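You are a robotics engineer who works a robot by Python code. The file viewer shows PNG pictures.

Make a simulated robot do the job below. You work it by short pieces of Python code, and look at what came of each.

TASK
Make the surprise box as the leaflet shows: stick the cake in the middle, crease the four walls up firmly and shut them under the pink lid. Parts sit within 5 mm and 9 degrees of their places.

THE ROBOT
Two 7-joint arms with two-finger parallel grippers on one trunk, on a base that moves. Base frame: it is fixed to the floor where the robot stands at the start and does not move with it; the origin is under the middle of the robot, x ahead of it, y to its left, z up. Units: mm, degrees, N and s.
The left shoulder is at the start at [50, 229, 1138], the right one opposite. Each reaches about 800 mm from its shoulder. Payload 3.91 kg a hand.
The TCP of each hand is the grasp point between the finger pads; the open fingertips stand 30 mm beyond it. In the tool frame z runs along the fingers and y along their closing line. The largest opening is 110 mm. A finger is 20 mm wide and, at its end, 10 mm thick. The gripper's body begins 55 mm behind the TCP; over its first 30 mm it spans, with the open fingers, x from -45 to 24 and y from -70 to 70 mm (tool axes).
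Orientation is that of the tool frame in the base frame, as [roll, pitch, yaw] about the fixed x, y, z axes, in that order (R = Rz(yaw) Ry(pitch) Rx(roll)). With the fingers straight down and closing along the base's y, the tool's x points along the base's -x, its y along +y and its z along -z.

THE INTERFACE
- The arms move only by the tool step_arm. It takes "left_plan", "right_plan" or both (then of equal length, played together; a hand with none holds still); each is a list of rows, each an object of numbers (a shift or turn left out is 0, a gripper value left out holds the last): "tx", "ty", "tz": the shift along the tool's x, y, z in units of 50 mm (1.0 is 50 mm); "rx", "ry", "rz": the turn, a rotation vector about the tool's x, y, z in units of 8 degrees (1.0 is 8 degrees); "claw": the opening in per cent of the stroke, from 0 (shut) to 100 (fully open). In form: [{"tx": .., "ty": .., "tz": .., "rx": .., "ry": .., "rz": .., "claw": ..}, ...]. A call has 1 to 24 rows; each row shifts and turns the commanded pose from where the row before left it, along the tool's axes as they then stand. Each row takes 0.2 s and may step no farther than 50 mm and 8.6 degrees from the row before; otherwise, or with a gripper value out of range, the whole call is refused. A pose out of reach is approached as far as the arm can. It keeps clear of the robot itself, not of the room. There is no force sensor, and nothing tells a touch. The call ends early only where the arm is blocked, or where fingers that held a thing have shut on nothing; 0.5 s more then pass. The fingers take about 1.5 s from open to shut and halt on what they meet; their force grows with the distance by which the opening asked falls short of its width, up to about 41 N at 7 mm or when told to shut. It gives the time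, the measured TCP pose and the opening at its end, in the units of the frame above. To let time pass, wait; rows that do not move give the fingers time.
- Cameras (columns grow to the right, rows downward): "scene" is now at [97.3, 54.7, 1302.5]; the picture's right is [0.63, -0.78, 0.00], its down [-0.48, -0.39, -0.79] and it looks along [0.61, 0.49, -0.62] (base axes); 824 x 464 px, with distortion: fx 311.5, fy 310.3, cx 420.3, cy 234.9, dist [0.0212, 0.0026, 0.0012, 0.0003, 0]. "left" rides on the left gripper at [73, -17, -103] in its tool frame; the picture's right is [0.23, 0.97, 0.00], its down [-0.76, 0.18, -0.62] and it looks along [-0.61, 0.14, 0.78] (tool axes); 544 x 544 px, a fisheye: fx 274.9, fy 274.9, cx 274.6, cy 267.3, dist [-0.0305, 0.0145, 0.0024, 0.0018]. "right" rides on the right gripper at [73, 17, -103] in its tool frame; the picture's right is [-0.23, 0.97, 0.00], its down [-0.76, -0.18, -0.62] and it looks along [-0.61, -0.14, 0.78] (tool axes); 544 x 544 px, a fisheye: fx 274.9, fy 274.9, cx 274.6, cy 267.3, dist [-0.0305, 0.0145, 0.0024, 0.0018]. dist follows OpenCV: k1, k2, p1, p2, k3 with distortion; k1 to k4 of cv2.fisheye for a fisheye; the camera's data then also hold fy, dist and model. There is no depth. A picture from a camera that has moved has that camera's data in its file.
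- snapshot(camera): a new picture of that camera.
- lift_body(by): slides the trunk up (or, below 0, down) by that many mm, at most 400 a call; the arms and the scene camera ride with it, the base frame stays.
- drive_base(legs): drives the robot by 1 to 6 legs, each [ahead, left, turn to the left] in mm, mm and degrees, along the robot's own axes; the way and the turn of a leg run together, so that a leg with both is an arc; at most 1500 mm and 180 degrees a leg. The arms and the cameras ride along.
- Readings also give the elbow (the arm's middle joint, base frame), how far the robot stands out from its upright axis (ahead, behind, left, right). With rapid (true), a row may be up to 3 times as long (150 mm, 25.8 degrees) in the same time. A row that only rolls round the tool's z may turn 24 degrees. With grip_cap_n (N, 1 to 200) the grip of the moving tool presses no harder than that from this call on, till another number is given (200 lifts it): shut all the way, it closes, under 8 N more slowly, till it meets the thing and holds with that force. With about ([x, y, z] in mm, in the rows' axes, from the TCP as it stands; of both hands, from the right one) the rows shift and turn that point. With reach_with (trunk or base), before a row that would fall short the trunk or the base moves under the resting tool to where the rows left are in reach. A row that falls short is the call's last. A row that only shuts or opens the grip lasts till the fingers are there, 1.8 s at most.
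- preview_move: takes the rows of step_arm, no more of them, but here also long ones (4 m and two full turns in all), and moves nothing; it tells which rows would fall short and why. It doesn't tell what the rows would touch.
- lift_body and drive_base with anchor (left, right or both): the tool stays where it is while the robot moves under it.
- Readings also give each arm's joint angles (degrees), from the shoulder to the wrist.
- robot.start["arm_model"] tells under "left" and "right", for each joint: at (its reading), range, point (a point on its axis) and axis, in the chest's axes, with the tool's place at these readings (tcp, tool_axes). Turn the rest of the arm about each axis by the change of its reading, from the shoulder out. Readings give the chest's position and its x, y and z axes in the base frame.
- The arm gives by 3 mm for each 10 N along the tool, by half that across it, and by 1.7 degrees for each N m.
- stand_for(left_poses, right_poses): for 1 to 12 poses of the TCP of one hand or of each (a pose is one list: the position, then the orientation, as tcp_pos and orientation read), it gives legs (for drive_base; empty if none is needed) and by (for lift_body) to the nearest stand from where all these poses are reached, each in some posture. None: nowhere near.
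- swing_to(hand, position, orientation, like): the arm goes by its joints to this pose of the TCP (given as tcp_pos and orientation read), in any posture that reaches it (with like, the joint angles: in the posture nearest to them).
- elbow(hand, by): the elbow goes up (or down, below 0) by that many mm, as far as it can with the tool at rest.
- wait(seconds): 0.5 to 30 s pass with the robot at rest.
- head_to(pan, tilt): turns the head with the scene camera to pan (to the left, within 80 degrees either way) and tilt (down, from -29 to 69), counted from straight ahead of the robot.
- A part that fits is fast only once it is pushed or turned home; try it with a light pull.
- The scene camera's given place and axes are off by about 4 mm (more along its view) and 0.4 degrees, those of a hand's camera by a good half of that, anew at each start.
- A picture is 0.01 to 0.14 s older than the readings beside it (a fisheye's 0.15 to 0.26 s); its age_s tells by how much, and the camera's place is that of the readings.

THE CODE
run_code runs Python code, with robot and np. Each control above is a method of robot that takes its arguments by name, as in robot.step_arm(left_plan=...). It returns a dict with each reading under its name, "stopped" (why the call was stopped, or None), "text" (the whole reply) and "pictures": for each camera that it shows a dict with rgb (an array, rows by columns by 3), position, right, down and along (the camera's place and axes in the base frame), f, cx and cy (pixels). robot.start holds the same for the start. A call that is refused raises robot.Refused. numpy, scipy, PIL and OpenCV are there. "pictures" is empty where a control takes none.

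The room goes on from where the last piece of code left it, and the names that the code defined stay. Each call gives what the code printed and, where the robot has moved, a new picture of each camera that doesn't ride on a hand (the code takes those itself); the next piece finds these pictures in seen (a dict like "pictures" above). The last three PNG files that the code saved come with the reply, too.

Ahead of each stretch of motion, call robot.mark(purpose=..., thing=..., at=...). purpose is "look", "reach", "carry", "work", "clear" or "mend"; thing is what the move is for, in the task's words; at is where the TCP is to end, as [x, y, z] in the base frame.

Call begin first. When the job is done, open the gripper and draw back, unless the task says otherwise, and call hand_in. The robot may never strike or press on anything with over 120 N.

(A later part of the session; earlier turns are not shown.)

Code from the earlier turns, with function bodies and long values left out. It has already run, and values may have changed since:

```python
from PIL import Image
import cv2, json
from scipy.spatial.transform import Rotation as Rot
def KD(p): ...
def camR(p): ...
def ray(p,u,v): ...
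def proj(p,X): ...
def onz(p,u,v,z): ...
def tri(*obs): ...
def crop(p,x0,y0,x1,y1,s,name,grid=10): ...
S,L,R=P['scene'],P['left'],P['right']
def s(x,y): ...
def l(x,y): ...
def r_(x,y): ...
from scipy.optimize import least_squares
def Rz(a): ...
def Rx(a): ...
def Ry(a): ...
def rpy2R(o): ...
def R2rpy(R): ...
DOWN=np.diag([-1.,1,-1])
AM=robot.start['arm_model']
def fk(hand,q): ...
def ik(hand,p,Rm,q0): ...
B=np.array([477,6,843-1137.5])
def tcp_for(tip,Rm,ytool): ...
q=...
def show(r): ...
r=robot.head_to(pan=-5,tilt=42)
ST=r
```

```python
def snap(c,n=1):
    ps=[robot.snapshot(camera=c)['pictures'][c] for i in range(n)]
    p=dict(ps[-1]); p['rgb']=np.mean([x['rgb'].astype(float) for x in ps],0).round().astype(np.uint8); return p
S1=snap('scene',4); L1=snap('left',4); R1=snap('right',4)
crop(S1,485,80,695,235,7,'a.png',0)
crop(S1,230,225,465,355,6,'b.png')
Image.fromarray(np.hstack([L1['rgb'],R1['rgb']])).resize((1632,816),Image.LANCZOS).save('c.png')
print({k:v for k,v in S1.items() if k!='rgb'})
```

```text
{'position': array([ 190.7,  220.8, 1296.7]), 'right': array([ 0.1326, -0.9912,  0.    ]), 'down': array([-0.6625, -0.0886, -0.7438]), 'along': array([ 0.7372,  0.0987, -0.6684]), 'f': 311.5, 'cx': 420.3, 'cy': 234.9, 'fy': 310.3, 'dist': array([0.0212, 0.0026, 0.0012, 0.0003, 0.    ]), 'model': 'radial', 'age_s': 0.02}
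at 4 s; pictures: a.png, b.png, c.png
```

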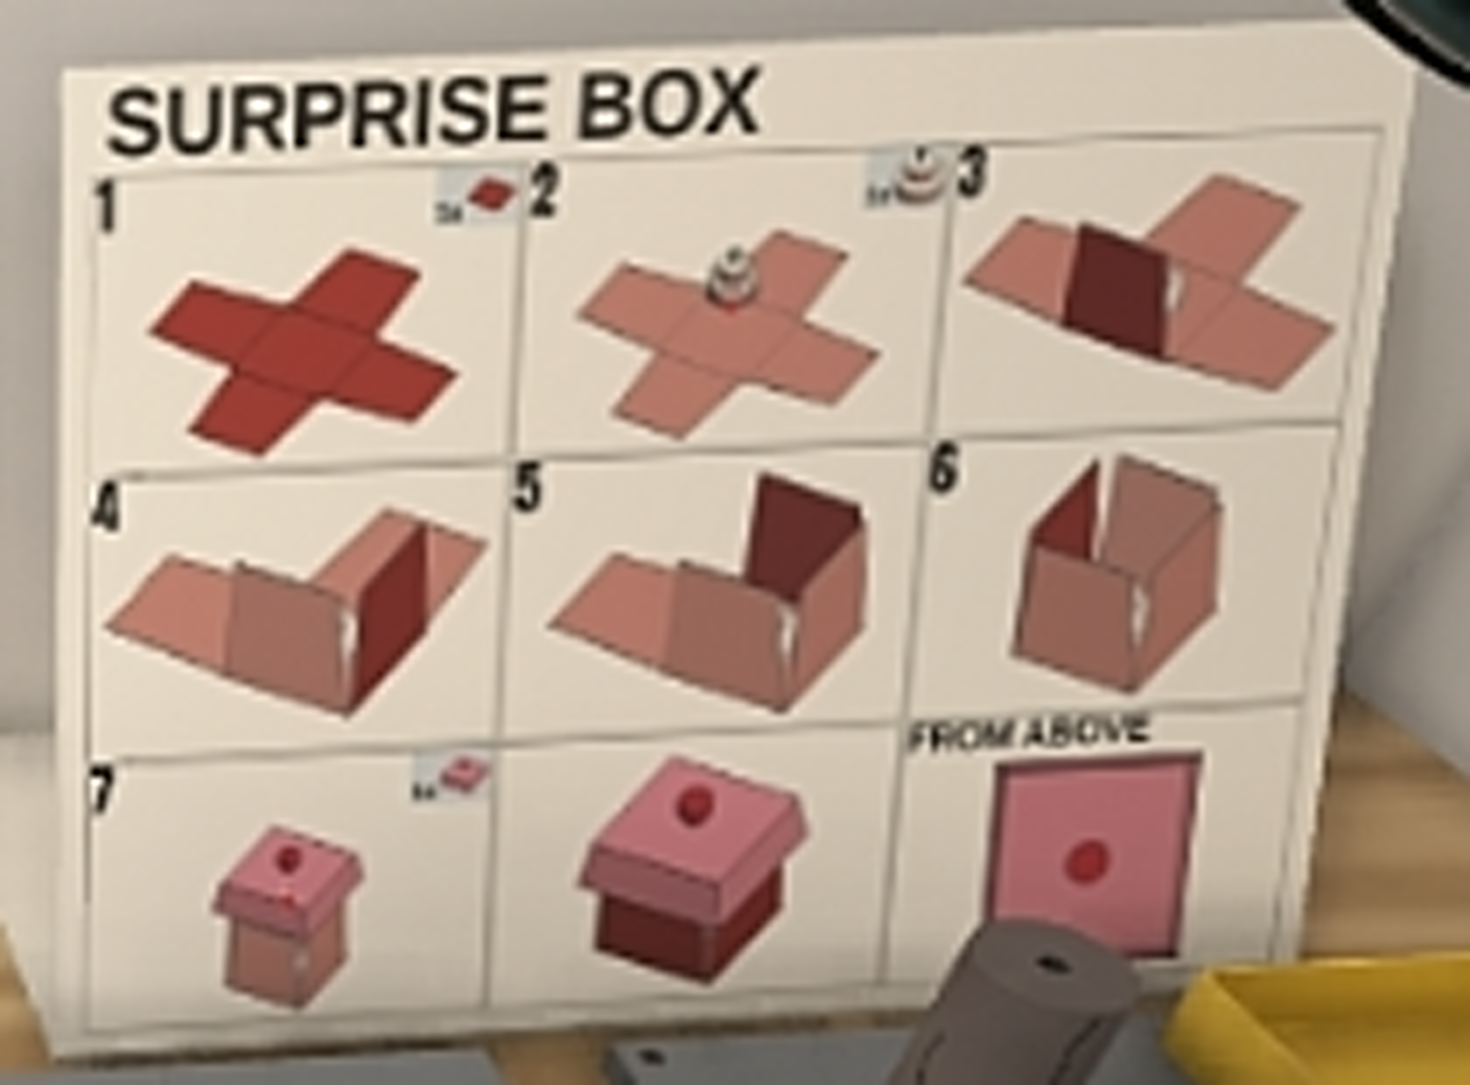

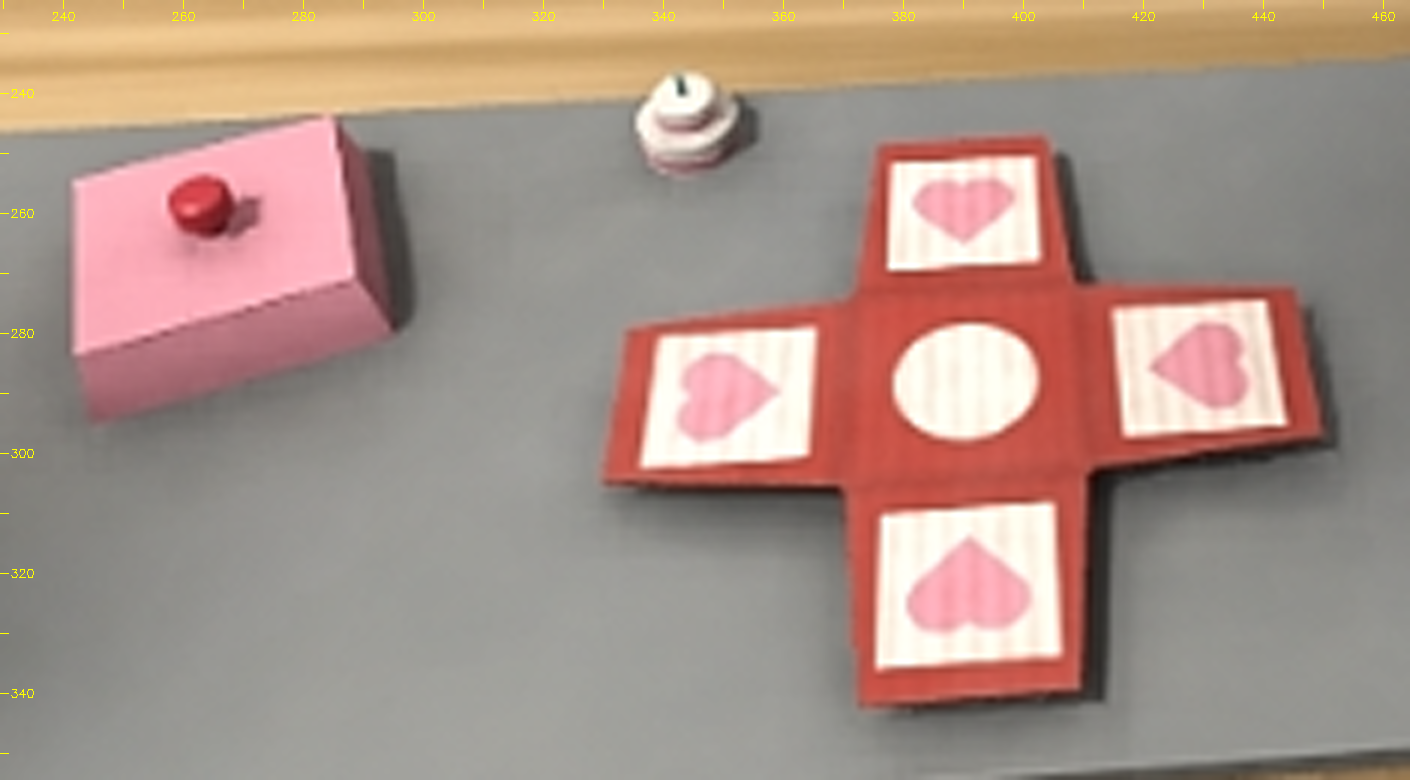

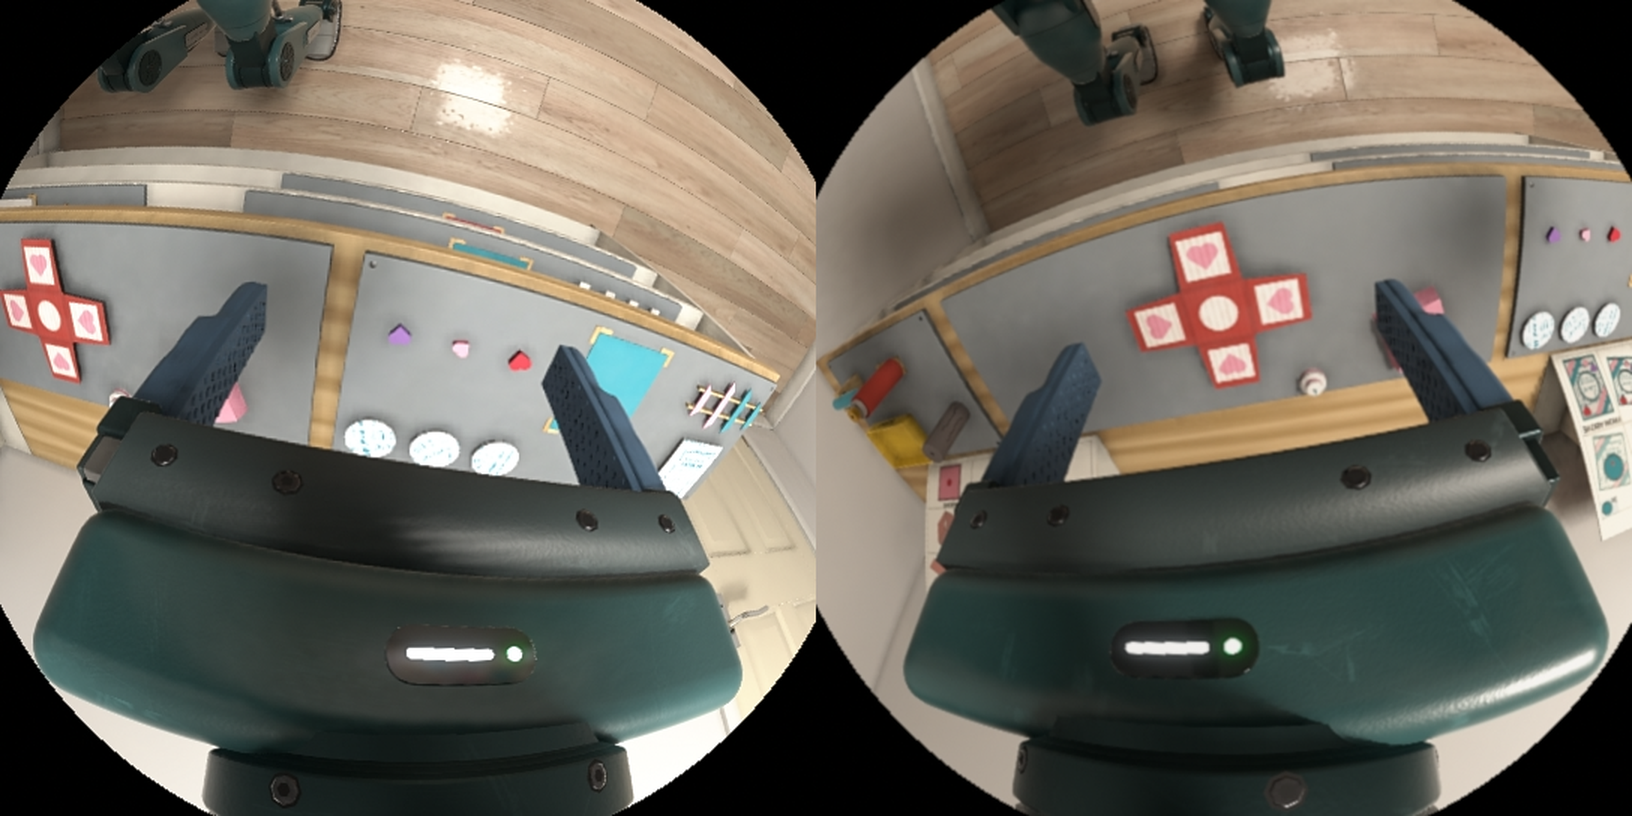

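```python
from scipy.ndimage import map_coordinates
def cls(c):
    r,g,b=c; m=max(c)+1e-6
    if r>1.7*g and r>1.7*b and r>50: return 'red'
    if r>1.13*g and b>g+2 and r>80: return 'pink'
    if m>175 and (r-b)<0.22*m and (r-b)>0.015*m or min(c)>225: return 'white'
    if r>1.3*b and g>1.15*b: return 'wood'
    if (m-min(c))<0.13*m and m>60: return 'grey'
    if m<=70: return 'dark'
    return 'other'
FL={'front':180,'right':-90,'back':0,'left':90}
def line(A,B,n=8,m=0.15): 
    t=np.linspace(m,1-m,n)[:,None]; return A+(B-A)*t, np.tile((B-A)/np.linalg.norm(B-A),(n,1))
def circ(C,rad,n=20):
    a=np.linspace(0,2*np.pi,n,endpoint=False); return C+rad*np.c_[np.cos(a),np.sin(a),0*a], np.c_[-np.sin(a),np.cos(a),0*a]
def flap_pt(M,f,s,w,off=0,ang=None):
    a=np.radians(M['a_'+f] if ang is None else ang)
    return np.array([M['cx'],M['cy'],M['cz']])+Rz(M['yaw']+FL[f])@np.array([M['h']+s*np.cos(a)+off*np.sin(a),w,s*np.sin(a)-off*np.cos(a)])
def model(M):
    E={}  # ccw loops: inside is left of tangent seen from above
    C=np.array([M['cx'],M['cy'],M['cz']])
    E['circle']=(*circ(C,M['rc']),('white',),('red',),'w')
    for f in FL:
        q=[flap_pt(M,f,*x) for x in [(M['s0'],-M['pw']),(M['s1'],-M['pw']),(M['s1'],M['pw']),(M['s0'],M['pw'])]]
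        for i in range(4): E[f'p_{f}{i}']=(*line(q[i],q[(i+1)%4],6),('white',),('red',),'w')
        q=[flap_pt(M,f,*x) for x in [(0,-M['h']),(M['L'],-M['tw']),(M['L'],M['tw']),(0,M['h'])]]
        for i in range(3): E[f'f_{f}{i}']=(*line(q[i],q[i+1],6),('red',),('grey',),'r')
    Q=Rz(M['myaw']); q=[Q@np.array([a,b,M['mz']]) for a,b in [(M['n0'],M['t0']),(M['n1'],M['t0']),(M['n1'],M['t1']),(M['n0'],M['t1'])]]
    for i in range(4): E[f'mat{i}']=(*line(q[i],q[(i+1)%4],[8,20,8,20][i],0.05),('grey',),('wood',),'m')
    return E
def measure(p,E,rng=3.,use=None):
    img=p['rgb'].astype(float); out=[]
    ts=np.arange(-rng-1,rng+1.01,0.25)
    for k,(X,T,ci,co,b) in E.items():
        if use and not use(k): continue
        U=proj(p,X); D=proj(p,X+T*0.5)-U; D/=np.linalg.norm(D,axis=1)[:,None]; N=np.c_[-D[:,1],D[:,0]]
        for i in range(len(X)):
            pts=U[i]+ts[:,None]*N[i]
            if pts.min()<2 or pts[:,0].max()>img.shape[1]-3 or pts[:,1].max()>img.shape[0]-3: continue
            pr=np.mean([np.array([map_coordinates(img[...,c],(pts+D[i]*o).T[::-1],order=1) for c in range(3)]).T for o in(-1,0,1)],0)
            if b=='w': sg=-pr[:,1]
            elif b=='r': sg=pr[:,1]+pr[:,2]-pr[:,0]*0.8
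            elif b=='m': sg=pr[:,0]-pr[:,2]
            elif b=='p': sg=pr[:,1]*0.5-pr[:,0]
            elif b=='l': sg=-pr.sum(1)
            g=np.zeros(len(ts)); g[3:-3]=sg[6:]-sg[:-6]; g[:4]=0; g[-4:]=0
            j=int(np.argmax(g))
            if g[j]<12 or j<=4 or j>=len(ts)-5: continue
            lo=j;hi=j
            while g[lo-1]>0.6*g[j]: lo-=1
            while g[hi+1]>0.6*g[j]: hi+=1
            w=g[lo:hi+1]-0.6*g[j]; t=(ts[lo:hi+1]*w).sum()/w.sum()
            u=U[i]+t*N[i]
            col=lambda d:[map_coordinates(img[...,c],(u+d*N[i])[::-1,None],order=1)[0] for c in range(3)]
            din={'w':-2.5,'r':-1.5}.get(b,-3); dout={'w':1.6}.get(b,3)
            if cls(col(din)) in ci and cls(col(dout)) in co: out.append((k,i,u,N[i],b))
    return out
def adj(p,d):
    q=dict(p); Rm=camR(p); q['position']=np.array(p['position'])+Rm@d[:3]
    R2=Rm@Rot.from_rotvec(np.radians(d[3:])).as_matrix(); q['right'],q['down'],q['along']=R2.T; return q
M=dict(cx=541,cy=320,cz=840,yaw=12.5,h=35.5,rc=24,s0=7,s1=57,pw=25,L=67,tw=29.5,a_front=0,a_right=0,a_back=0,a_left=0,myaw=12.5,mz=828,n0=478,n1=752,t0=-175,t1=565)
IM=[('scene',S),('left',L),('right',R),('scene',S1),('left',L1),('right',R1)]
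def overlay(p,E,box,s,name,ms=None):
    x0,y0,x1,y1=box
    im=cv2.resize(p['rgb'][y0:y1,x0:x1],None,fx=s,fy=s,interpolation=cv2.INTER_CUBIC).copy()
    for k,e in E.items():
        for u in proj(p,e[0]): cv2.circle(im,(int((u[0]-x0+.5)*s),int((u[1]-y0+.5)*s)),1,(0,0,255),-1)
    for m in ms or []:
        u=m[2]; cv2.circle(im,(int((u[0]-x0+.5)*s),int((u[1]-y0+.5)*s)),1,(0,255,0),-1)
    Image.fromarray(im).save(name)
E=model(M)
for (c,p),n,bx in zip(IM[3:],'abc',[(120,220,640,390),(0,130,260,330),(70,100,480,320)]):
    ms=measure(p,E); print(len(ms)); overlay(p,E,bx,3,n+'.png',ms)
```

```text
170
110
223
at 4 s; pictures: a.png, b.png, c.png
```

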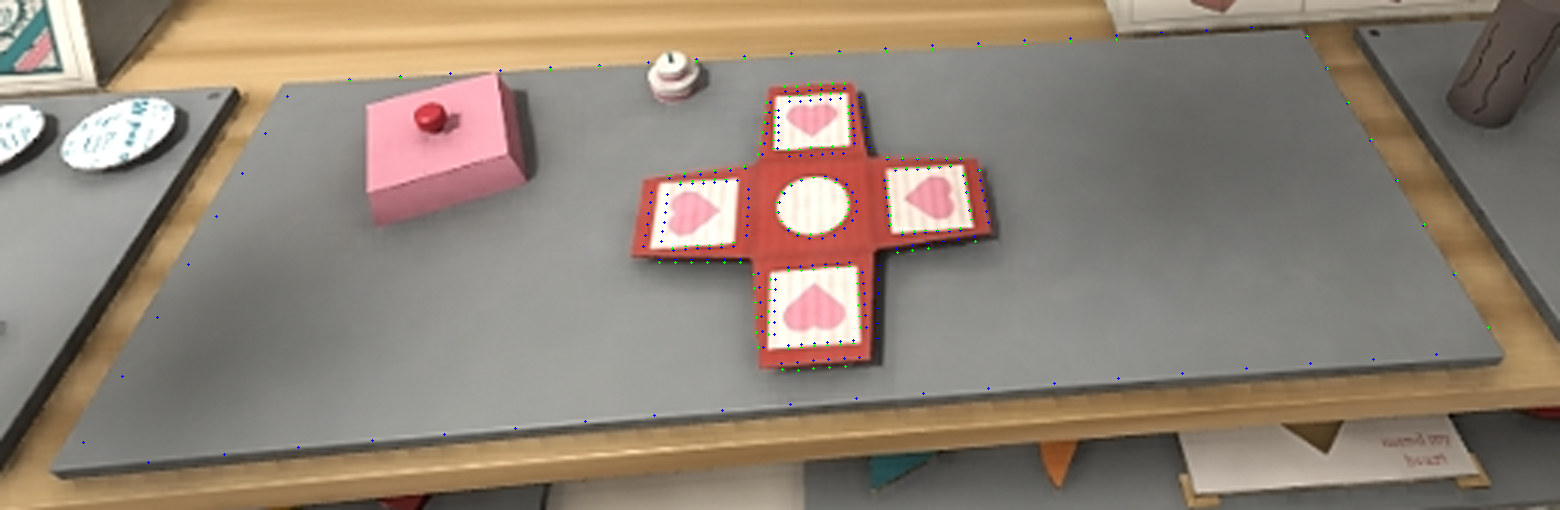

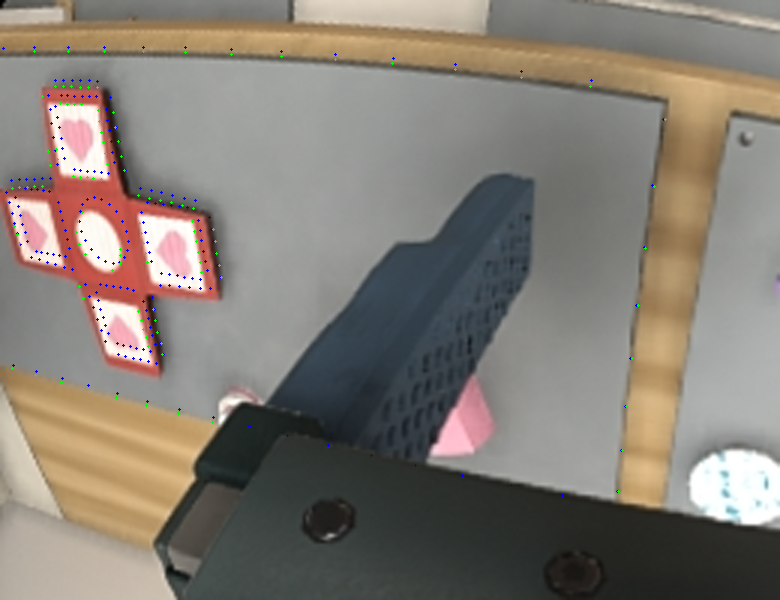

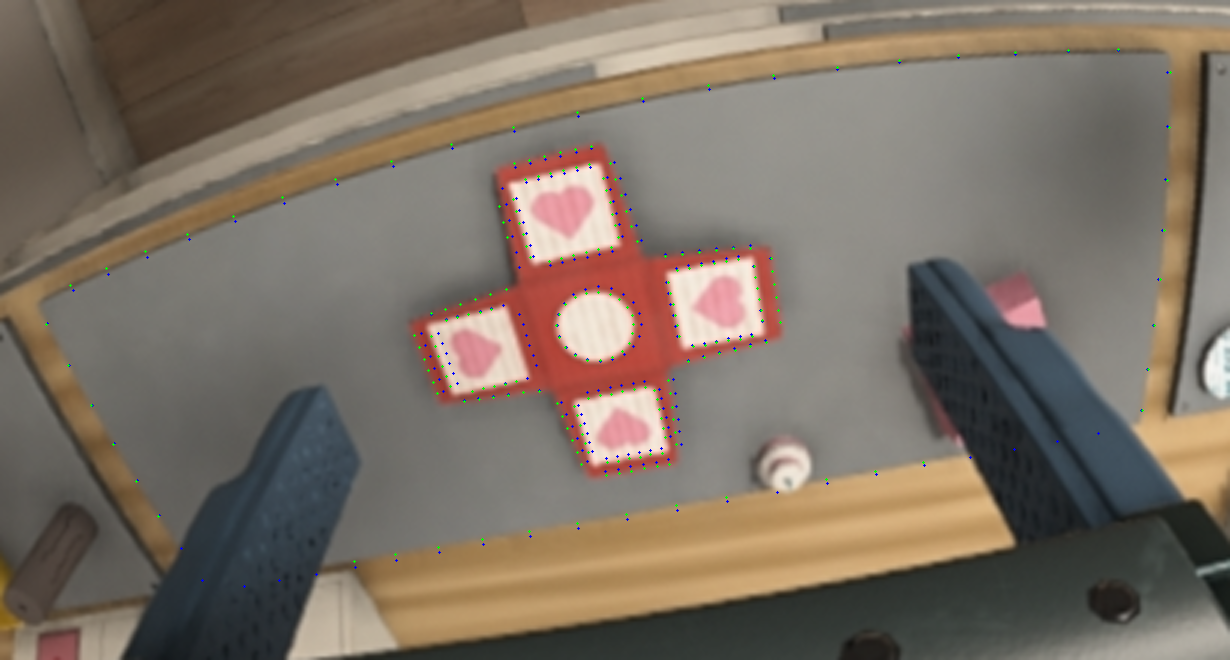

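```python
def model(M,parts=('box','mat','lid')):
    E={}
    C=np.array([M['cx'],M['cy'],M['cz']])
    if 'box' in parts:
      E['circle']=(*circ(C,M['rc']),('white',),('red',),'w')
      for f in FL:
        q=[flap_pt(M,f,*x) for x in [(M['s0'],-M['pw']),(M['s1'],-M['pw']),(M['s1'],M['pw']),(M['s0'],M['pw'])]]
        for i in range(4): E[f'p_{f}{i}']=(*line(q[i],q[(i+1)%4],6),('white',),('red',),'w')
        q=[flap_pt(M,f,*x) for x in [(0,-M['h']),(M['L'],-M['tw']),(M['L'],M['tw']),(0,M['h'])]]
        for i in range(3): E[f'f_{f}{i}']=(*line(q[i],q[i+1],6),('red',),('grey','dark'),'r')
    if 'mat' in parts:
      Q=Rz(M['myaw']); q=[Q@np.array([a,b,M['mz']]) for a,b in [(M['n0'],M['t0']),(M['n1'],M['t0']),(M['n1'],M['t1']),(M['n0'],M['t1'])]]
      for i in range(4):
        dz=np.array([0,0,-M['mt']*(i==3)])
        E[f'mat{i}']=(*line(q[i]+dz,q[(i+1)%4]+dz,[8,20,8,20][i],0.05),('grey','dark'),('wood',),'m')
    if 'lid' in parts:
      Q=Rz(M['lyaw']); sq=[(-1,-1),(1,-1),(1,1),(-1,1)]
      qt=[np.array([M['lx'],M['ly'],M['mz']+M['lh']])+Q@np.array([a,b,0])*M['lt'] for a,b in sq]
      qb=[np.array([M['lx'],M['ly'],M['mz']])+Q@np.array([a,b,0])*M['lb'] for a,b in sq]
      for i in range(4):
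        E[f'lt{i}']=(*line(qt[i],qt[(i+1)%4],8),('pink',),('grey','wood','pink'),'p')
        E[f'lb{i}']=(*line(qb[i],qb[(i+1)%4],8),('pink',),('grey','dark'),'k')
    return E
import inspect
def sig(pr,b):
    if b=='w': return -pr[:,1]
    if b in 'rk': return pr[:,1]-pr[:,0]
    if b=='m': return pr[:,0]-pr[:,2]
    if b=='p': return -pr[:,2]
    if b=='l': return -pr.sum(1)/3
def measure(p,E,rng=3.,use=None):
    img=p['rgb'].astype(float); out=[]
    ts=np.arange(-rng-1,rng+1.01,0.25)
    for k,(X,T,ci,co,b) in E.items():
        if use and not use(k): continue
        U=proj(p,X); D=proj(p,X+T*0.5)-U; D/=np.linalg.norm(D,axis=1)[:,None]; N=np.c_[-D[:,1],D[:,0]]
        for i in range(len(X)):
            pts=U[i]+ts[:,None]*N[i]
            if pts.min()<2 or pts[:,0].max()>img.shape[1]-3 or pts[:,1].max()>img.shape[0]-3: continue
            pr=np.mean([np.array([map_coordinates(img[...,c],(pts+D[i]*o).T[::-1],order=1) for c in range(3)]).T for o in(-1,0,1)],0)
            sg=sig(pr,b)
            g=np.zeros(len(ts)); g[3:-3]=sg[6:]-sg[:-6]; g[:4]=0; g[-4:]=0
            j=int(np.argmax(g))
            if g[j]<12 or j<=4 or j>=len(ts)-5: continue
            lo=j;hi=j
            while g[lo-1]>0.6*g[j]: lo-=1
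            while g[hi+1]>0.6*g[j]: hi+=1
            w=g[lo:hi+1]-0.6*g[j]; t=(ts[lo:hi+1]*w).sum()/w.sum()
            u=U[i]+t*N[i]
            col=lambda d:[map_coordinates(img[...,c],(u+d*N[i])[::-1,None],order=1)[0] for c in range(3)]
            din={'w':-2.5,'r':-1.5}.get(b,-3); dout={'w':1.6}.get(b,3)
            if cls(col(din)) in ci and cls(col(dout)) in co: out.append((k,i,u,N[i],b))
    return out
M.update(n0=466,t1=570,mt=6,lx=558,ly=565,lyaw=30,lh=26,lt=39,lb=44)
CAL={c:np.zeros(6) for c in ['scene','left','right']}
def shift(p,o):
    q=dict(p); Q=Rz(o[2]); q['position']=Q@p['position']+[o[0],o[1],0]
    for k in ['right','down','along']: q[k]=Q@p[k]
    return q
def vis(p,M):
    def use(k):
        if k[:2]=='lb':
            nrm=Rz(M['lyaw']+[-90,0,90,180][int(k[2])])@np.array([M['lh'],0,M['lb']-M['lt']]); nrm/=np.linalg.norm(nrm)
            v=p['position']-np.array([M['lx'],M['ly'],M['mz']])-nrm*44; return v@nrm/np.linalg.norm(v)>0.3
        if k=='mat2': return (Rz(-12.5)@p['position'])[1]<M['t1']+5
        return True
    return use
def bundle(IM,M,CAL,O0,keys,PI=None,rng=3,uses=None):
    n=len(IM); PI=np.zeros((n,6)) if PI is None else PI
    def cam(j,CAL,O0,PI):
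        c,p=IM[j][:2]; p=adj(p,CAL[c]+PI[j]); return shift(p,O0) if j<3 else p
    E=model(M); MS=[]
    for j in range(n):
        p=cam(j,CAL,O0,PI); v=vis(p,M); u=IM[j][2] if len(IM[j])>2 else (lambda k:True)
        MS.append(measure(p,E,rng,lambda k:v(k) and u(k)))
    bk='wrmpk'; cs=list(CAL)
    def unpack(x):
        M2=dict(M); M2.update(zip(keys,x[:len(keys)])); x=x[len(keys):]
        return M2,{c:x[6*i:6*i+6] for i,c in enumerate(cs)},x[18:21],x[21:21+6*n].reshape(n,6),x[21+6*n:].reshape(3,5)
    pre=[(np.array([m[2] for m in ms]),np.array([m[3] for m in ms]),np.array([bk.index(m[4]) for m in ms])) for ms in MS]
    cache={}
    def res(x,det=False):
        M2,C2,O2,P2,Bi=unpack(x); ky=x[:len(keys)].tobytes()
        if ky not in cache: 
            if len(cache)>100: cache.clear()
            E=model(M2); cache[ky]=[np.array([E[m[0]][0][m[1]] for m in ms]) for ms in MS]
        out=[]
        for j,ms in enumerate(MS):
            U,N,b=pre[j]; out.append(((U-proj(cam(j,C2,O2,P2),cache[ky][j]))*N).sum(1)-Bi[cs.index(IM[j][0])][b])
        if det: return out
        e=np.concatenate(out)/0.35; e=np.sign(e)*np.sqrt(2*np.log1p(e*e/2))
        pri=[C2['scene']/[3,3,5,.3,.3,.3],C2['left']/[1.7,1.7,2.5,.17,.17,.17],C2['right']/[1.7,1.7,2.5,.17,.17,.17],O2/[3,3,.3],(P2/[.4,.4,.4,.07,.07,.07]).ravel(),Bi.ravel()/0.3,
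             [M2['a_'+f]/3 for f in FL],[(M2['h']-35)/3]]
        return np.concatenate([e]+pri)
    x0=np.r_[[M[k] for k in keys],np.concatenate([CAL[c] for c in cs]),O0,PI.ravel(),np.zeros(15)].astype(float)
    s=least_squares(res,x0,x_scale='jac',max_nfev=25)
    M2,C2,O2,P2,Bi=unpack(s.x); sd=np.sqrt(np.diag(np.linalg.pinv(s.jac.T@s.jac)))
    print('n',[len(m) for m in MS],'med',[round(float(np.median(abs(e))),2) for e in res(s.x,True)])
    return M2,C2,O2,P2,dict(zip(keys,sd)),MS
import time; t=time.time()
O0=np.zeros(3); PI=None
for rg in (4,2.5,2):
    M,CAL,O0,PI,SD,MS=bundle(IM,M,CAL,O0,list(M),PI,rg); print(time.time()-t)
print({k:(round(float(v),1),round(float(SD[k]),1)) for k,v in M.items()}); print({c:v.round(2) for c,v in CAL.items()},O0.round(2)); print(PI.round(2))
overlay(adj(S1,CAL['scene']+PI[3]),model(M),(230,225,465,355),6,'a.png',MS[3])
```

```text
n [269, 121, 154, 253, 124, 218] med [0.06, 0.08, 0.06, 0.06, 0.11, 0.06]
2.0094735622406006
n [259, 151, 173, 276, 187, 242] med [0.06, 0.08, 0.05, 0.06, 0.05, 0.06]
3.1770269870758057
n [260, 151, 173, 276, 189, 242] med [0.06, 0.07, 0.05, 0.06, 0.05, 0.06]
4.144773006439209
{'cx': (541.7, 1.8), 'cy': (317.9, 1.2), 'cz': (844.6, 2.4), 'yaw': (12.2, 0.1), 'h': (34.4, 0.3), 'rc': (21.8, 0.2), 's0': (11.6, 0.3), 's1': (59.8, 0.4), 'pw': (24.5, 0.2), 'L': (69.4, 0.3), 'tw': (29.0, 0.3), 'a_front': (-0.1, 0.2), 'a_right': (0.0, 0.2), 'a_back': (0.1, 0.2), 'a_left': (-0.0, 0.2), 'myaw': (12.2, 0.1), 'mz': (829.5, 2.5), 'n0': (476.8, 1.5), 'n1': (748.6, 2.5), 't0': (-175.6, 2.3), 't1': (568.5, 1.9), 'mt': (9.0, 1.0), 'lx': (560.8, 2.0), 'ly': (563.8, 1.5), 'lyaw': (30.5, 0.3), 'lh': (28.1, 0.7), 'lt': (39.7, 0.3), 'lb': (42.6, 0.7)}
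{'scene': array([ 3.72, -1.01,  4.75,  0.01,  0.02, -0.07]), 'left': array([ 0.69, -1.57, -1.57,  0.09, -0.11,  0.22]), 'right': array([ 1.11,  0.43, -0.85, -0.17, -0.09, -0.13])} [ 0.14 -0.17 -0.06]
[[ 0.05  0.15  0.09 -0.01 -0.04 -0.  ]
 [-0.04  0.06 -0.07 -0.02 -0.03  0.04]
 [ 0.08  0.14 -0.25 -0.05  0.01 -0.01]
 [ 0.02 -0.17 -0.06  0.01  0.04 -0.  ]
 [ 0.08 -0.15  0.03  0.04  0.02  0.  ]
 [-0.02 -0.12  0.23  0.02 -0.02 -0.01]]
at 4 s; pictures: a.png
```

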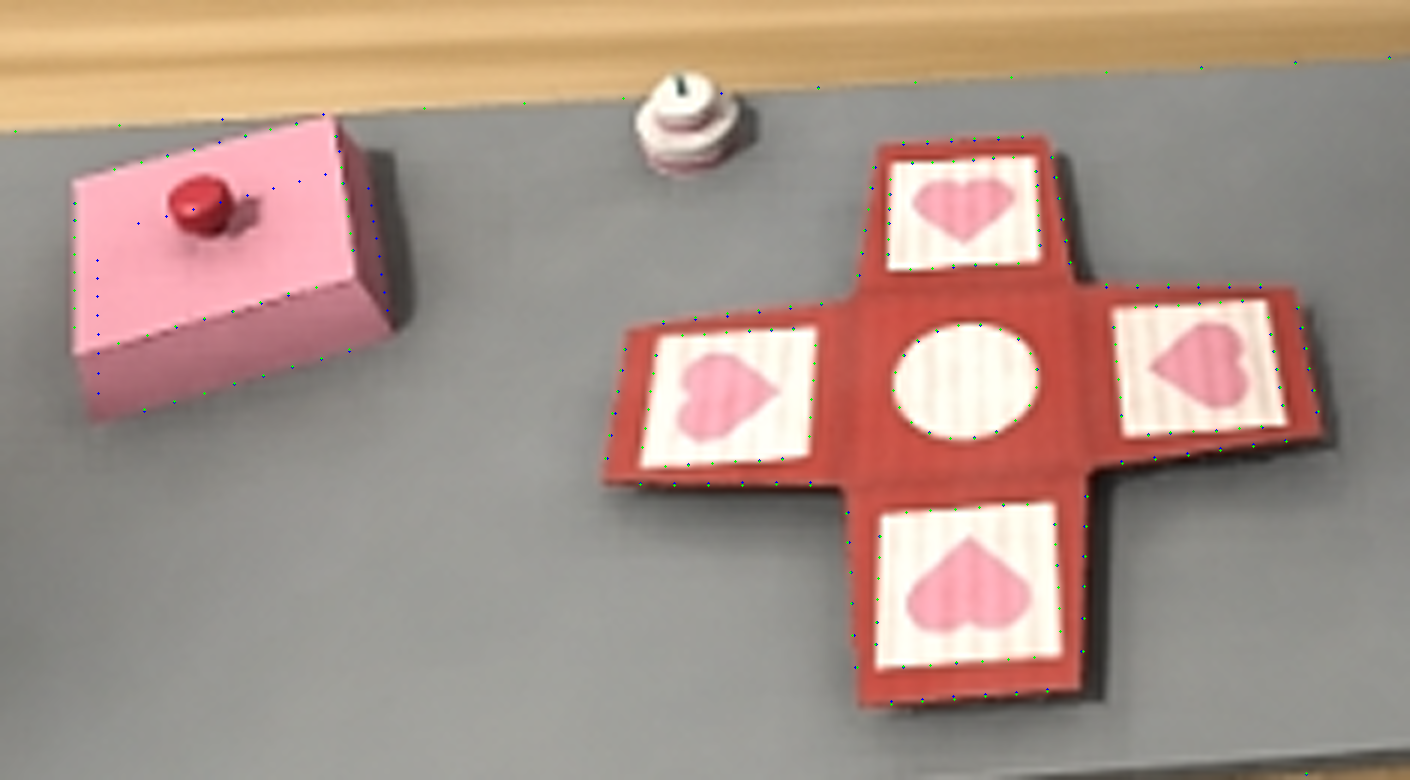

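```python
def C_(c,p): return adj(p,CAL[c])
def multi(items,name):
    ims=[]
    for p,box,s in items:
        crop(p,*box,s,'tmp.jpg',5); ims.append(np.array(Image.open('tmp.jpg')))
    H=max(i.shape[0] for i in ims); Image.fromarray(np.hstack([np.pad(i,((0,H-i.shape[0]),(0,0),(0,0))) for i in ims])).save(name)
multi([(S,(420,202,450,232),14),(S1,(329,230,359,260),14),(R,(456,229,486,259),14),(R1,(316,240,346,270),14)],'a.png')
multi([(L1,(70,175,200,305),6),(L1,(345,215,475,345),6)],'b.png')
multi([(S1,(170,70,420,220),6)],'c.png')
```

```text
at 4 s; pictures: a.png, b.png, c.png
```

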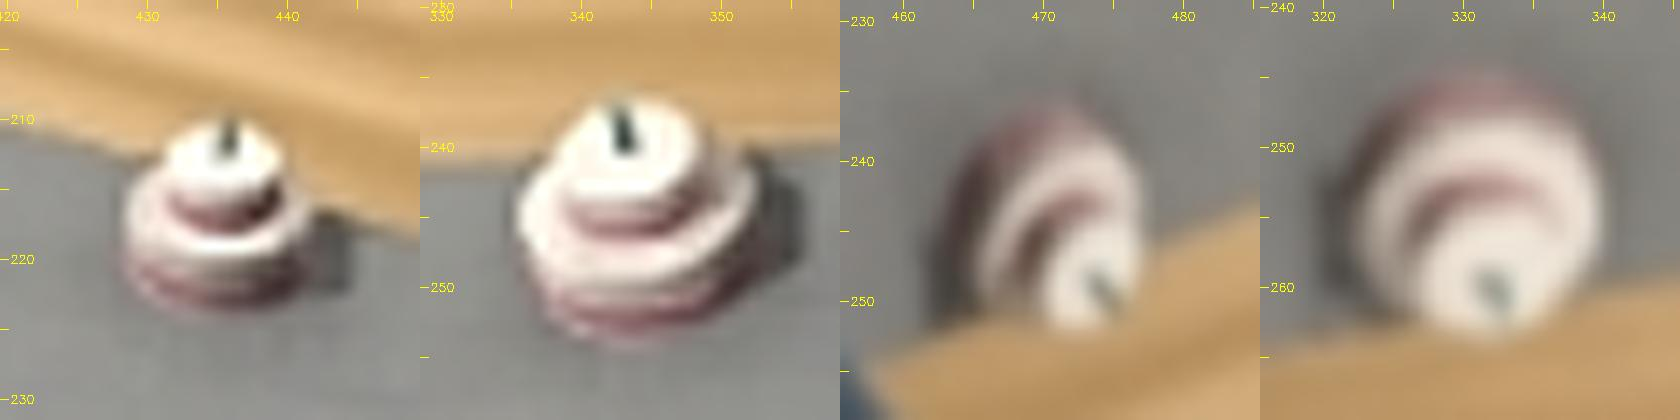

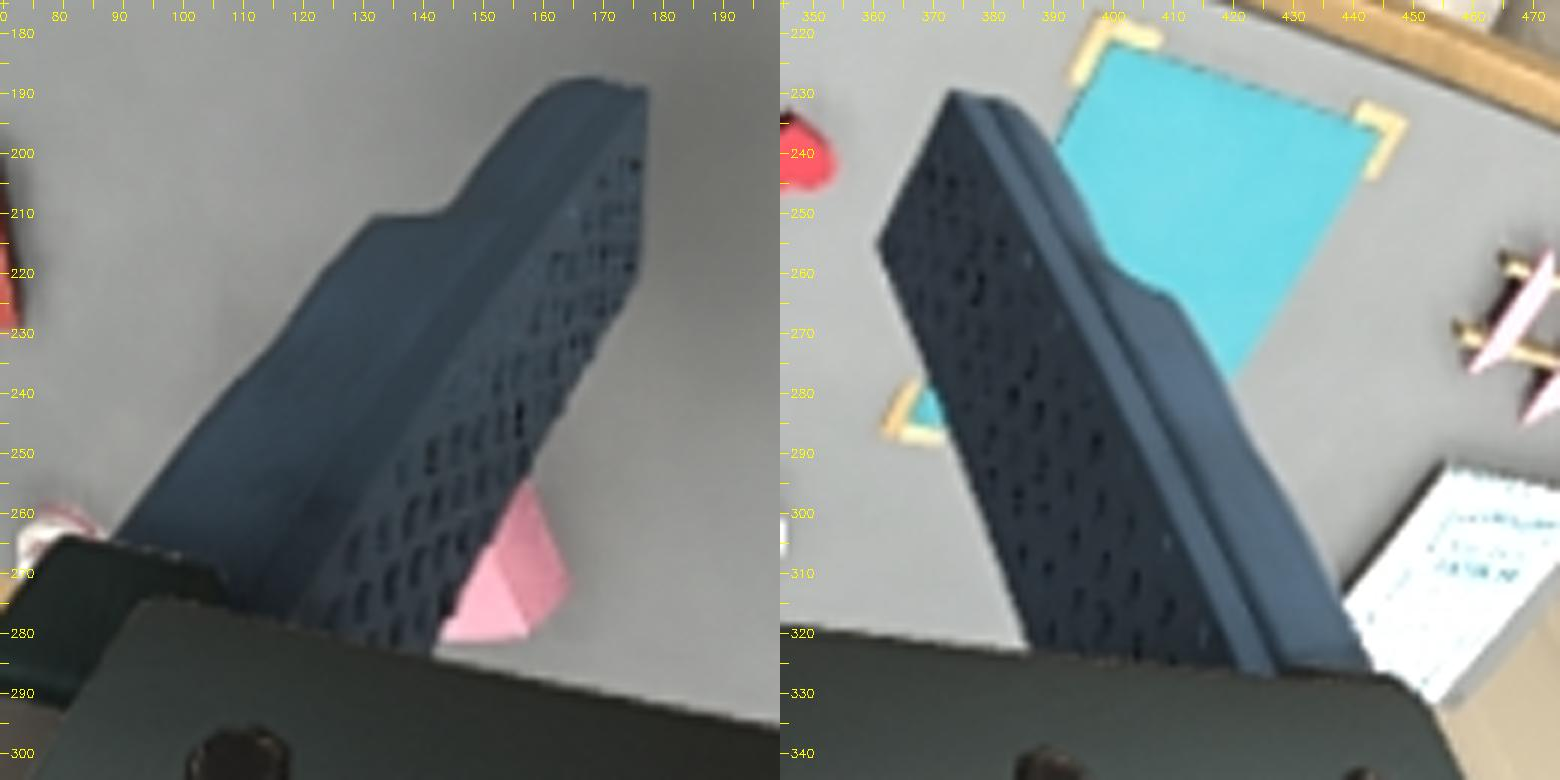

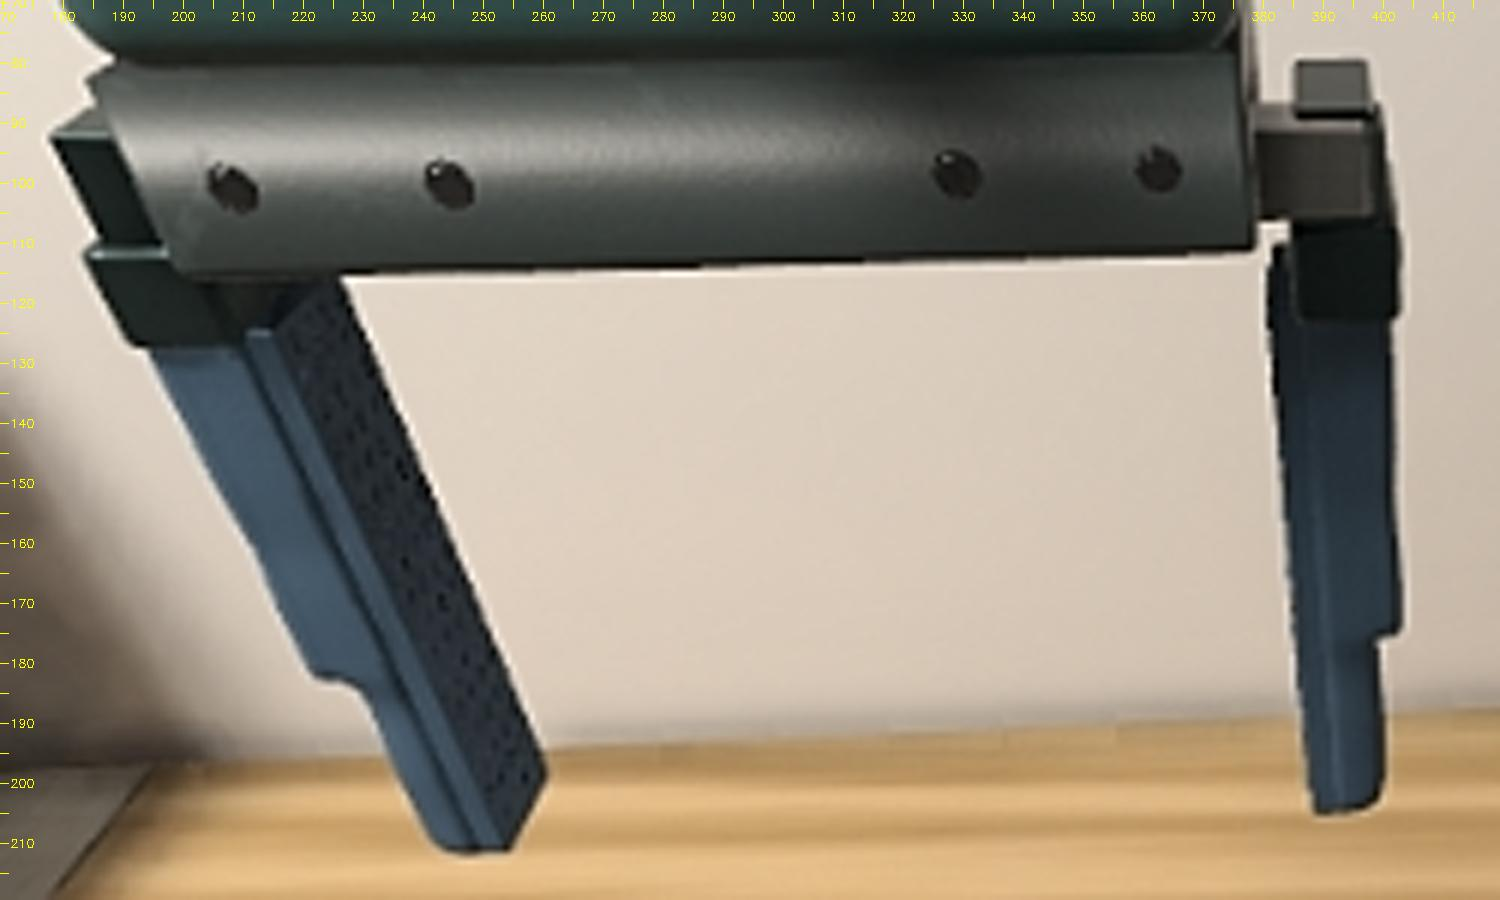

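```python
def pk(p,c,box,s,off,x,y): return (C_(c,p),box[0]+(x-off)/s-.5,box[1]+y/s-.5)
print('candle base',tri(pk(S,'scene',(420,202),14,0,225,157),pk(S1,'scene',(329,230),14,420,626,150),pk(R,'right',(456,229),14,840,1093,274),pk(R1,'right',(316,240),14,1260,1489,278)))
print('tier1 top',tri(pk(S,'scene',(420,202),14,0,218,208),pk(S1,'scene',(329,230),14,420,637,200),pk(R,'right',(456,229),14,840,1062,235),pk(R1,'right',(316,240),14,1260,1483,225)))
sc=C_('scene',S1)
for nm,z,a,b in [('t1',843,(519,215),(756,185)),('t2',855,(552,155),(700,142))]:
    A=onz(*pk(S1,'scene',(329,230),14,420,*a),z); Bq=onz(*pk(S1,'scene',(329,230),14,420,*b),z); print(nm,np.linalg.norm(A-Bq),(A+Bq)/2)
def pose(r,h): return np.array(r[h+'_tcp_pos'],float), rpy2R(r[h+'_orientation'])
for h,c,p in [('left','left',L1),('right','right',R1),('right','scene',S1)]:
    t,Rm=pose(ST,h)
    X=np.array([t+Rm@np.array([x,y,30]) for y in(-55,55) for x in (10,-10)])
    print(c,proj(p,X).round(1).tolist(),proj(C_(c,p),X).round(1).tolist())
multi([(L1,(155,180,195,230),10),(L1,(350,220,390,270),10),(R1,(155,220,195,270),10),(R1,(360,180,400,230),10)],'b.png')
```

```text
candle base (array([641.5, 437.5, 855.9]), [0.2, 0.2, 1.2, 1.1])
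tier1 top (array([641.6, 438.2, 844.6]), [0.3, 0.6, 0.9, 0.5])
t1 34.84868096772516 [644.07178015 438.85174298 843.        ]
t2 21.47528641071741 [642.60153186 438.17386582 855.        ]
left [[177.3, 184.2], [175.5, 216.0], [368.7, 224.1], [356.1, 251.2]] [[177.1, 188.6], [175.5, 219.9], [367.2, 227.1], [354.8, 254.0]]
right [[179.3, 229.2], [192.0, 255.9], [369.7, 189.4], [371.5, 220.8]] [[178.6, 227.8], [191.2, 254.3], [367.8, 188.4], [369.7, 219.7]]
scene [[392.7, 204.5], [392.3, 191.8], [264.3, 211.2], [270.6, 197.8]] [[387.9, 205.1], [387.7, 192.2], [257.0, 211.8], [263.7, 198.1]]
at 4 s; pictures: b.png
```

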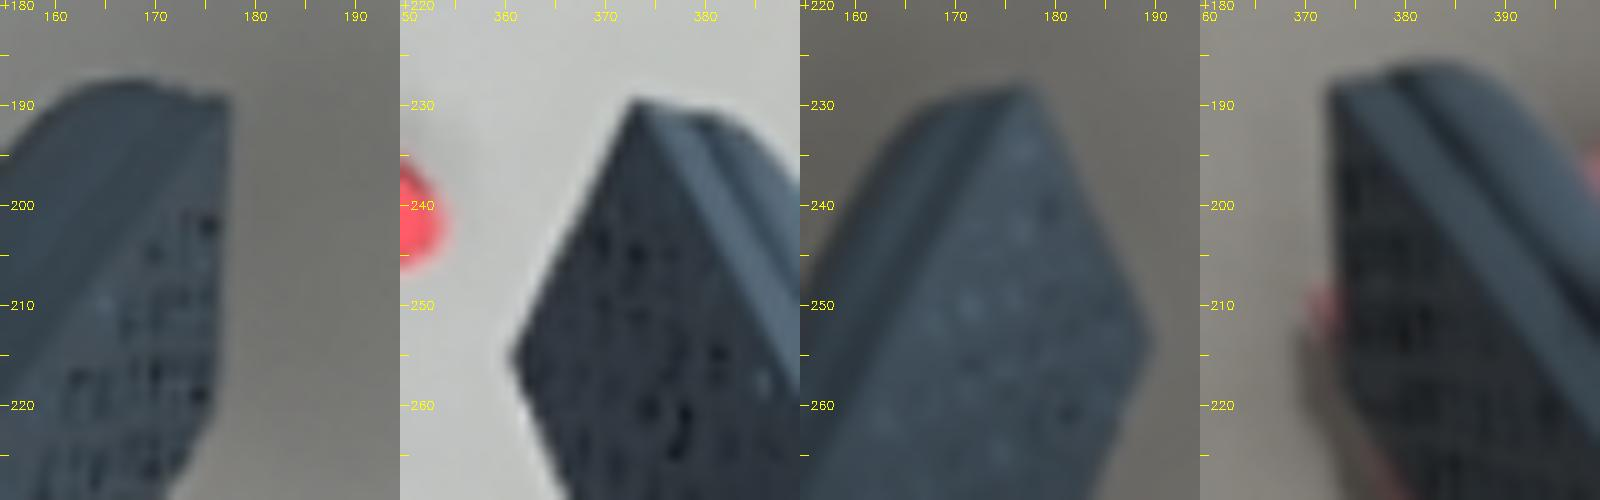

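```python
TIPS=[(4,'left',[(10,-1),(-10,-1),(10,1),(-10,1)],[(177.6,189.3),(176.0,220.8),(372.7,229.2),(360.2,255.2)]),
      (5,'right',[(10,-1),(-10,-1),(10,1),(-10,1)],[(177.2,227.2),(190.1,253.7),(372.0,187.6),(373.8,219)]),
      (3,'right',[(10,-1),(10,1),(-10,1)],[(388.3,205.3),(254.8,211.6),(261,198.3)])]
ST1=ST
def bundle(IM,M,CAL,O0,keys,PI=None,rng=3):
    n=len(IM); P0=np.zeros((n,6))
    if PI is not None: P0[:len(PI)]=PI[:n]
    PI=P0
    def cam(j,CAL,O0,PI):
        c,p=IM[j][:2]; p=adj(p,CAL[c]+PI[j]); return shift(p,O0) if j<3 else p
    E=model(M); MS=[]
    for j in range(n):
        p=cam(j,CAL,O0,PI); v=vis(p,M); u=IM[j][2] if len(IM[j])>2 else (lambda k:True)
        MS.append(measure(p,E,rng if j>=6 else 2,lambda k:v(k) and u(k)))
    bk='wrmpk'; cs=list(CAL)
    def unpack(x):
        M2=dict(M); M2.update(zip(keys,x[:len(keys)])); x=x[len(keys):]
        return M2,{c:x[6*i:6*i+6] for i,c in enumerate(cs)},x[18:21],x[21:21+6*n].reshape(n,6),x[21+6*n:].reshape(3,5)
    pre=[(np.array([m[2] for m in ms]),np.array([m[3] for m in ms]),np.array([bk.index(m[4]) for m in ms])) for ms in MS]
    cache={}
    def res(x,det=False):
        M2,C2,O2,P2,Bi=unpack(x); ky=x[:len(keys)].tobytes()
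        if ky not in cache: 
            if len(cache)>100: cache.clear()
            E=model(M2); cache[ky]=[np.array([E[m[0]][0][m[1]] for m in ms]) for ms in MS]
        out=[]
        for j,ms in enumerate(MS):
            U,N,b=pre[j]; out.append(((U-proj(cam(j,C2,O2,P2),cache[ky][j]))*N).sum(1)-Bi[cs.index(IM[j][0])][b])
        tp=[]
        for j,h,xy,uv in TIPS:
            t,Rm=pose(ST1,h); tp.append((proj(cam(j,C2,O2,P2),[t+Rm@np.array([a,b*M2['hg'],30]) for a,b in xy])-uv).ravel()/0.6)
        if det: return out+tp
        e=np.concatenate(out)/0.35; e=np.sign(e)*np.sqrt(2*np.log1p(e*e/2))
        pri=[C2['scene']/[3,3,5,.3,.3,.3],C2['left']/[1.7,1.7,2.5,.17,.17,.17],C2['right']/[1.7,1.7,2.5,.17,.17,.17],O2/[1,1,.1],(P2/[.4,.4,.4,.07,.07,.07]).ravel(),Bi.ravel()/0.3,
             [M2['a_'+f]/3 for f in FL],[(M2['h']-35)/3,(M2['hg']-55.7)/.8]]
        return np.concatenate([e]+tp+pri)
    x0=np.r_[[M[k] for k in keys],np.concatenate([CAL[c] for c in cs]),O0,PI.ravel(),np.zeros(15)].astype(float)
    s=least_squares(res,x0,x_scale='jac',max_nfev=25)
    M2,C2,O2,P2,Bi=unpack(s.x); sd=np.sqrt(np.diag(np.linalg.pinv(s.jac.T@s.jac)))
    print('n',[len(m) for m in MS],'med',[round(float(np.median(abs(e))),2) for e in res(s.x,True)])
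    return M2,C2,O2,P2,dict(zip(keys,sd)),MS
def report(): print({k:(round(float(v),1),round(float(SD.get(k,0)),1)) for k,v in M.items()}); print({c:v.round(2) for c,v in CAL.items()},O0.round(2))
M['hg']=56
for rg in (2,2): M,CAL,O0,PI,SD,MS=bundle(IM,M,CAL,O0,list(M),PI,rg)
report()
CK=tri(pk(S,'scene',(420,202),14,0,225,157),pk(S1,'scene',(329,230),14,420,626,150),pk(R,'right',(456,229),14,840,1093,274),pk(R1,'right',(316,240),14,1260,1489,278))[0]; print(CK)
CH=np.array(ST['chest position']); CR=np.array(ST['chest axes']).T
def ikw(h,p,Rm,q0): return ik(h,CR.T@(p-CH),CR.T@Rm,np.array(q0,float))
def sols(h,p,Rm,n=30):
    rg=np.array(AM[h]['range']); rs=np.random.RandomState(0); out=[]
    for i in range(n):
        q,e=ikw(h,p,Rm,rs.uniform(rg[:,0],rg[:,1]))
        if e<1: out.append((round(np.minimum(q-rg[:,0],rg[:,1]-q).min()),q.round().tolist(),fk(h,q)[2][3].round().tolist()))
    return sorted(out,reverse=True)
T=Rz(M['yaw'])
for x in sols('left',CK+[0,0,70],T@DOWN): print(x)
print()
for x in sols('left',np.array([M['cx'],M['cy'],880]),T@DOWN): print(x)
```

```text
n [260, 151, 173, 276, 189, 242] med [0.06, 0.08, 0.05, 0.06, 0.06, 0.05, 0.31, 0.37, 0.34]
n [260, 151, 173, 276, 190, 242] med [0.06, 0.08, 0.05, 0.06, 0.06, 0.05, 0.31, 0.37, 0.34]
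{'cx': (541.5, 0.7), 'cy': (317.1, 0.4), 'cz': (845.4, 0.8), 'yaw': (12.3, 0.1), 'h': (34.3, 0.2), 'rc': (21.7, 0.2), 's0': (11.6, 0.3), 's1': (59.7, 0.3), 'pw': (24.4, 0.2), 'L': (69.2, 0.2), 'tw': (28.9, 0.2), 'a_front': (-0.1, 0.2), 'a_right': (0.1, 0.2), 'a_back': (0.1, 0.2), 'a_left': (-0.0, 0.2), 'myaw': (12.2, 0.1), 'mz': (830.4, 1.1), 'n0': (476.9, 0.8), 'n1': (747.7, 1.2), 't0': (-175.5, 1.1), 't1': (566.2, 1.1), 'mt': (9.1, 0.9), 'lx': (560.3, 0.7), 'ly': (562.1, 0.5), 'lyaw': (30.5, 0.2), 'lh': (28.0, 0.7), 'lt': (39.6, 0.3), 'lb': (42.4, 0.7), 'hg': (56.3, 0.3)}
{'scene': array([ 4.16, -0.76,  5.34,  0.03,  0.05, -0.09]), 'left': array([-1.06, -2.05, -0.97,  0.06, -0.14,  0.2 ]), 'right': array([ 0.56,  0.98, -0.14, -0.13, -0.1 , -0.15])} [ 0.35  0.15 -0.04]
[641.7 436.6 855.8]
(31, [94.0, 12.0, -105.0, 53.0, -78.0, 82.0, -141.0], [356.0, 277.0, 18.0])
(30, [96.0, 12.0, -108.0, 53.0, -75.0, 80.0, -142.0], [356.0, 275.0, 25.0])
(26, [101.0, 10.0, -121.0, 53.0, -63.0, 75.0, -144.0], [355.0, 264.0, 48.0])
(21, [103.0, 8.0, -126.0, 53.0, 122.0, -73.0, 35.0], [354.0, 258.0, 57.0])
(21, [81.0, 13.0, -76.0, 53.0, 76.0, -94.0, 38.0], [354.0, 277.0, -41.0])
(16, [77.0, 11.0, -66.0, 53.0, 67.0, -99.0, 37.0], [352.0, 271.0, -60.0])
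(12, [73.0, 9.0, -56.0, 53.0, 57.0, -103.0, 35.0], [349.0, 261.0, -78.0])
(6, [67.0, 3.0, -38.0, 53.0, -142.0, 109.0, -151.0], [342.0, 233.0, -107.0])
(5, [67.0, 3.0, -37.0, 53.0, 37.0, -110.0, 28.0], [341.0, 232.0, -108.0])
(3, [65.0, -1.0, -29.0, 53.0, 28.0, -112.0, 24.0], [337.0, 216.0, -117.0])
(2, [62.0, -21.0, 15.0, 53.0, -26.0, -112.0, 1.0], [316.0, 121.0, -119.0])
(0, [110.0, 1.0, -147.0, 53.0, -35.0, 65.0, -153.0], [347.0, 224.0, 89.0])
(0, [63.0, -23.0, 19.0, 53.0, -30.0, -111.0, -1.0], [314.0, 114.0, -116.0])
(0, [63.0, -23.0, 19.0, 53.0, -30.0, -111.0, -1.0], [314.0, 114.0, -116.0])

(36, [89.0, 13.0, -102.0, 83.0, -89.0, 78.0, -110.0], [356.0, 279.0, -7.0])
(31, [99.0, 10.0, -116.0, 83.0, -77.0, 68.0, -112.0], [356.0, 263.0, 41.0])
(31, [83.0, 14.0, -93.0, 83.0, 84.0, -84.0, 69.0], [354.0, 283.0, -37.0])
(24, [77.0, 14.0, -85.0, 83.0, -103.0, 91.0, -112.0], [349.0, 282.0, -67.0])
(20, [107.0, 5.0, -127.0, 83.0, -65.0, 59.0, -115.0], [350.0, 240.0, 79.0])
(17, [70.0, 12.0, -75.0, 83.0, 69.0, -98.0, 66.0], [340.0, 276.0, -101.0])
(15, [68.0, 12.0, -72.0, 83.0, 67.0, -100.0, 65.0], [337.0, 273.0, -110.0])
(9, [114.0, -1.0, -138.0, 83.0, 128.0, -51.0, 59.0], [339.0, 209.0, 111.0])
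(0, [119.0, -8.0, -147.0, 83.0, -37.0, 45.0, -129.0], [326.0, 177.0, 132.0])
(0, [52.0, 3.0, -48.0, 83.0, -138.0, 115.0, -126.0], [302.0, 228.0, -181.0])
(0, [52.0, 2.0, -48.0, 83.0, 42.0, -115.0, 54.0], [302.0, 228.0, -181.0])
(0, [52.0, 2.0, -48.0, 83.0, 42.0, -115.0, 54.0], [302.0, 228.0, -181.0])
(0, [52.0, 2.0, -48.0, 83.0, 42.0, -115.0, 54.0], [302.0, 228.0, -181.0])
(0, [52.0, 2.0, -48.0, 83.0, 42.0, -115.0, 54.0], [302.0, 228.0, -181.0])
(0, [52.0, 2.0, -48.0, 83.0, 42.0, -115.0, 54.0], [302.0, 228.0, -181.0])
at 4 s; pictures: none, as the robot has not moved
```

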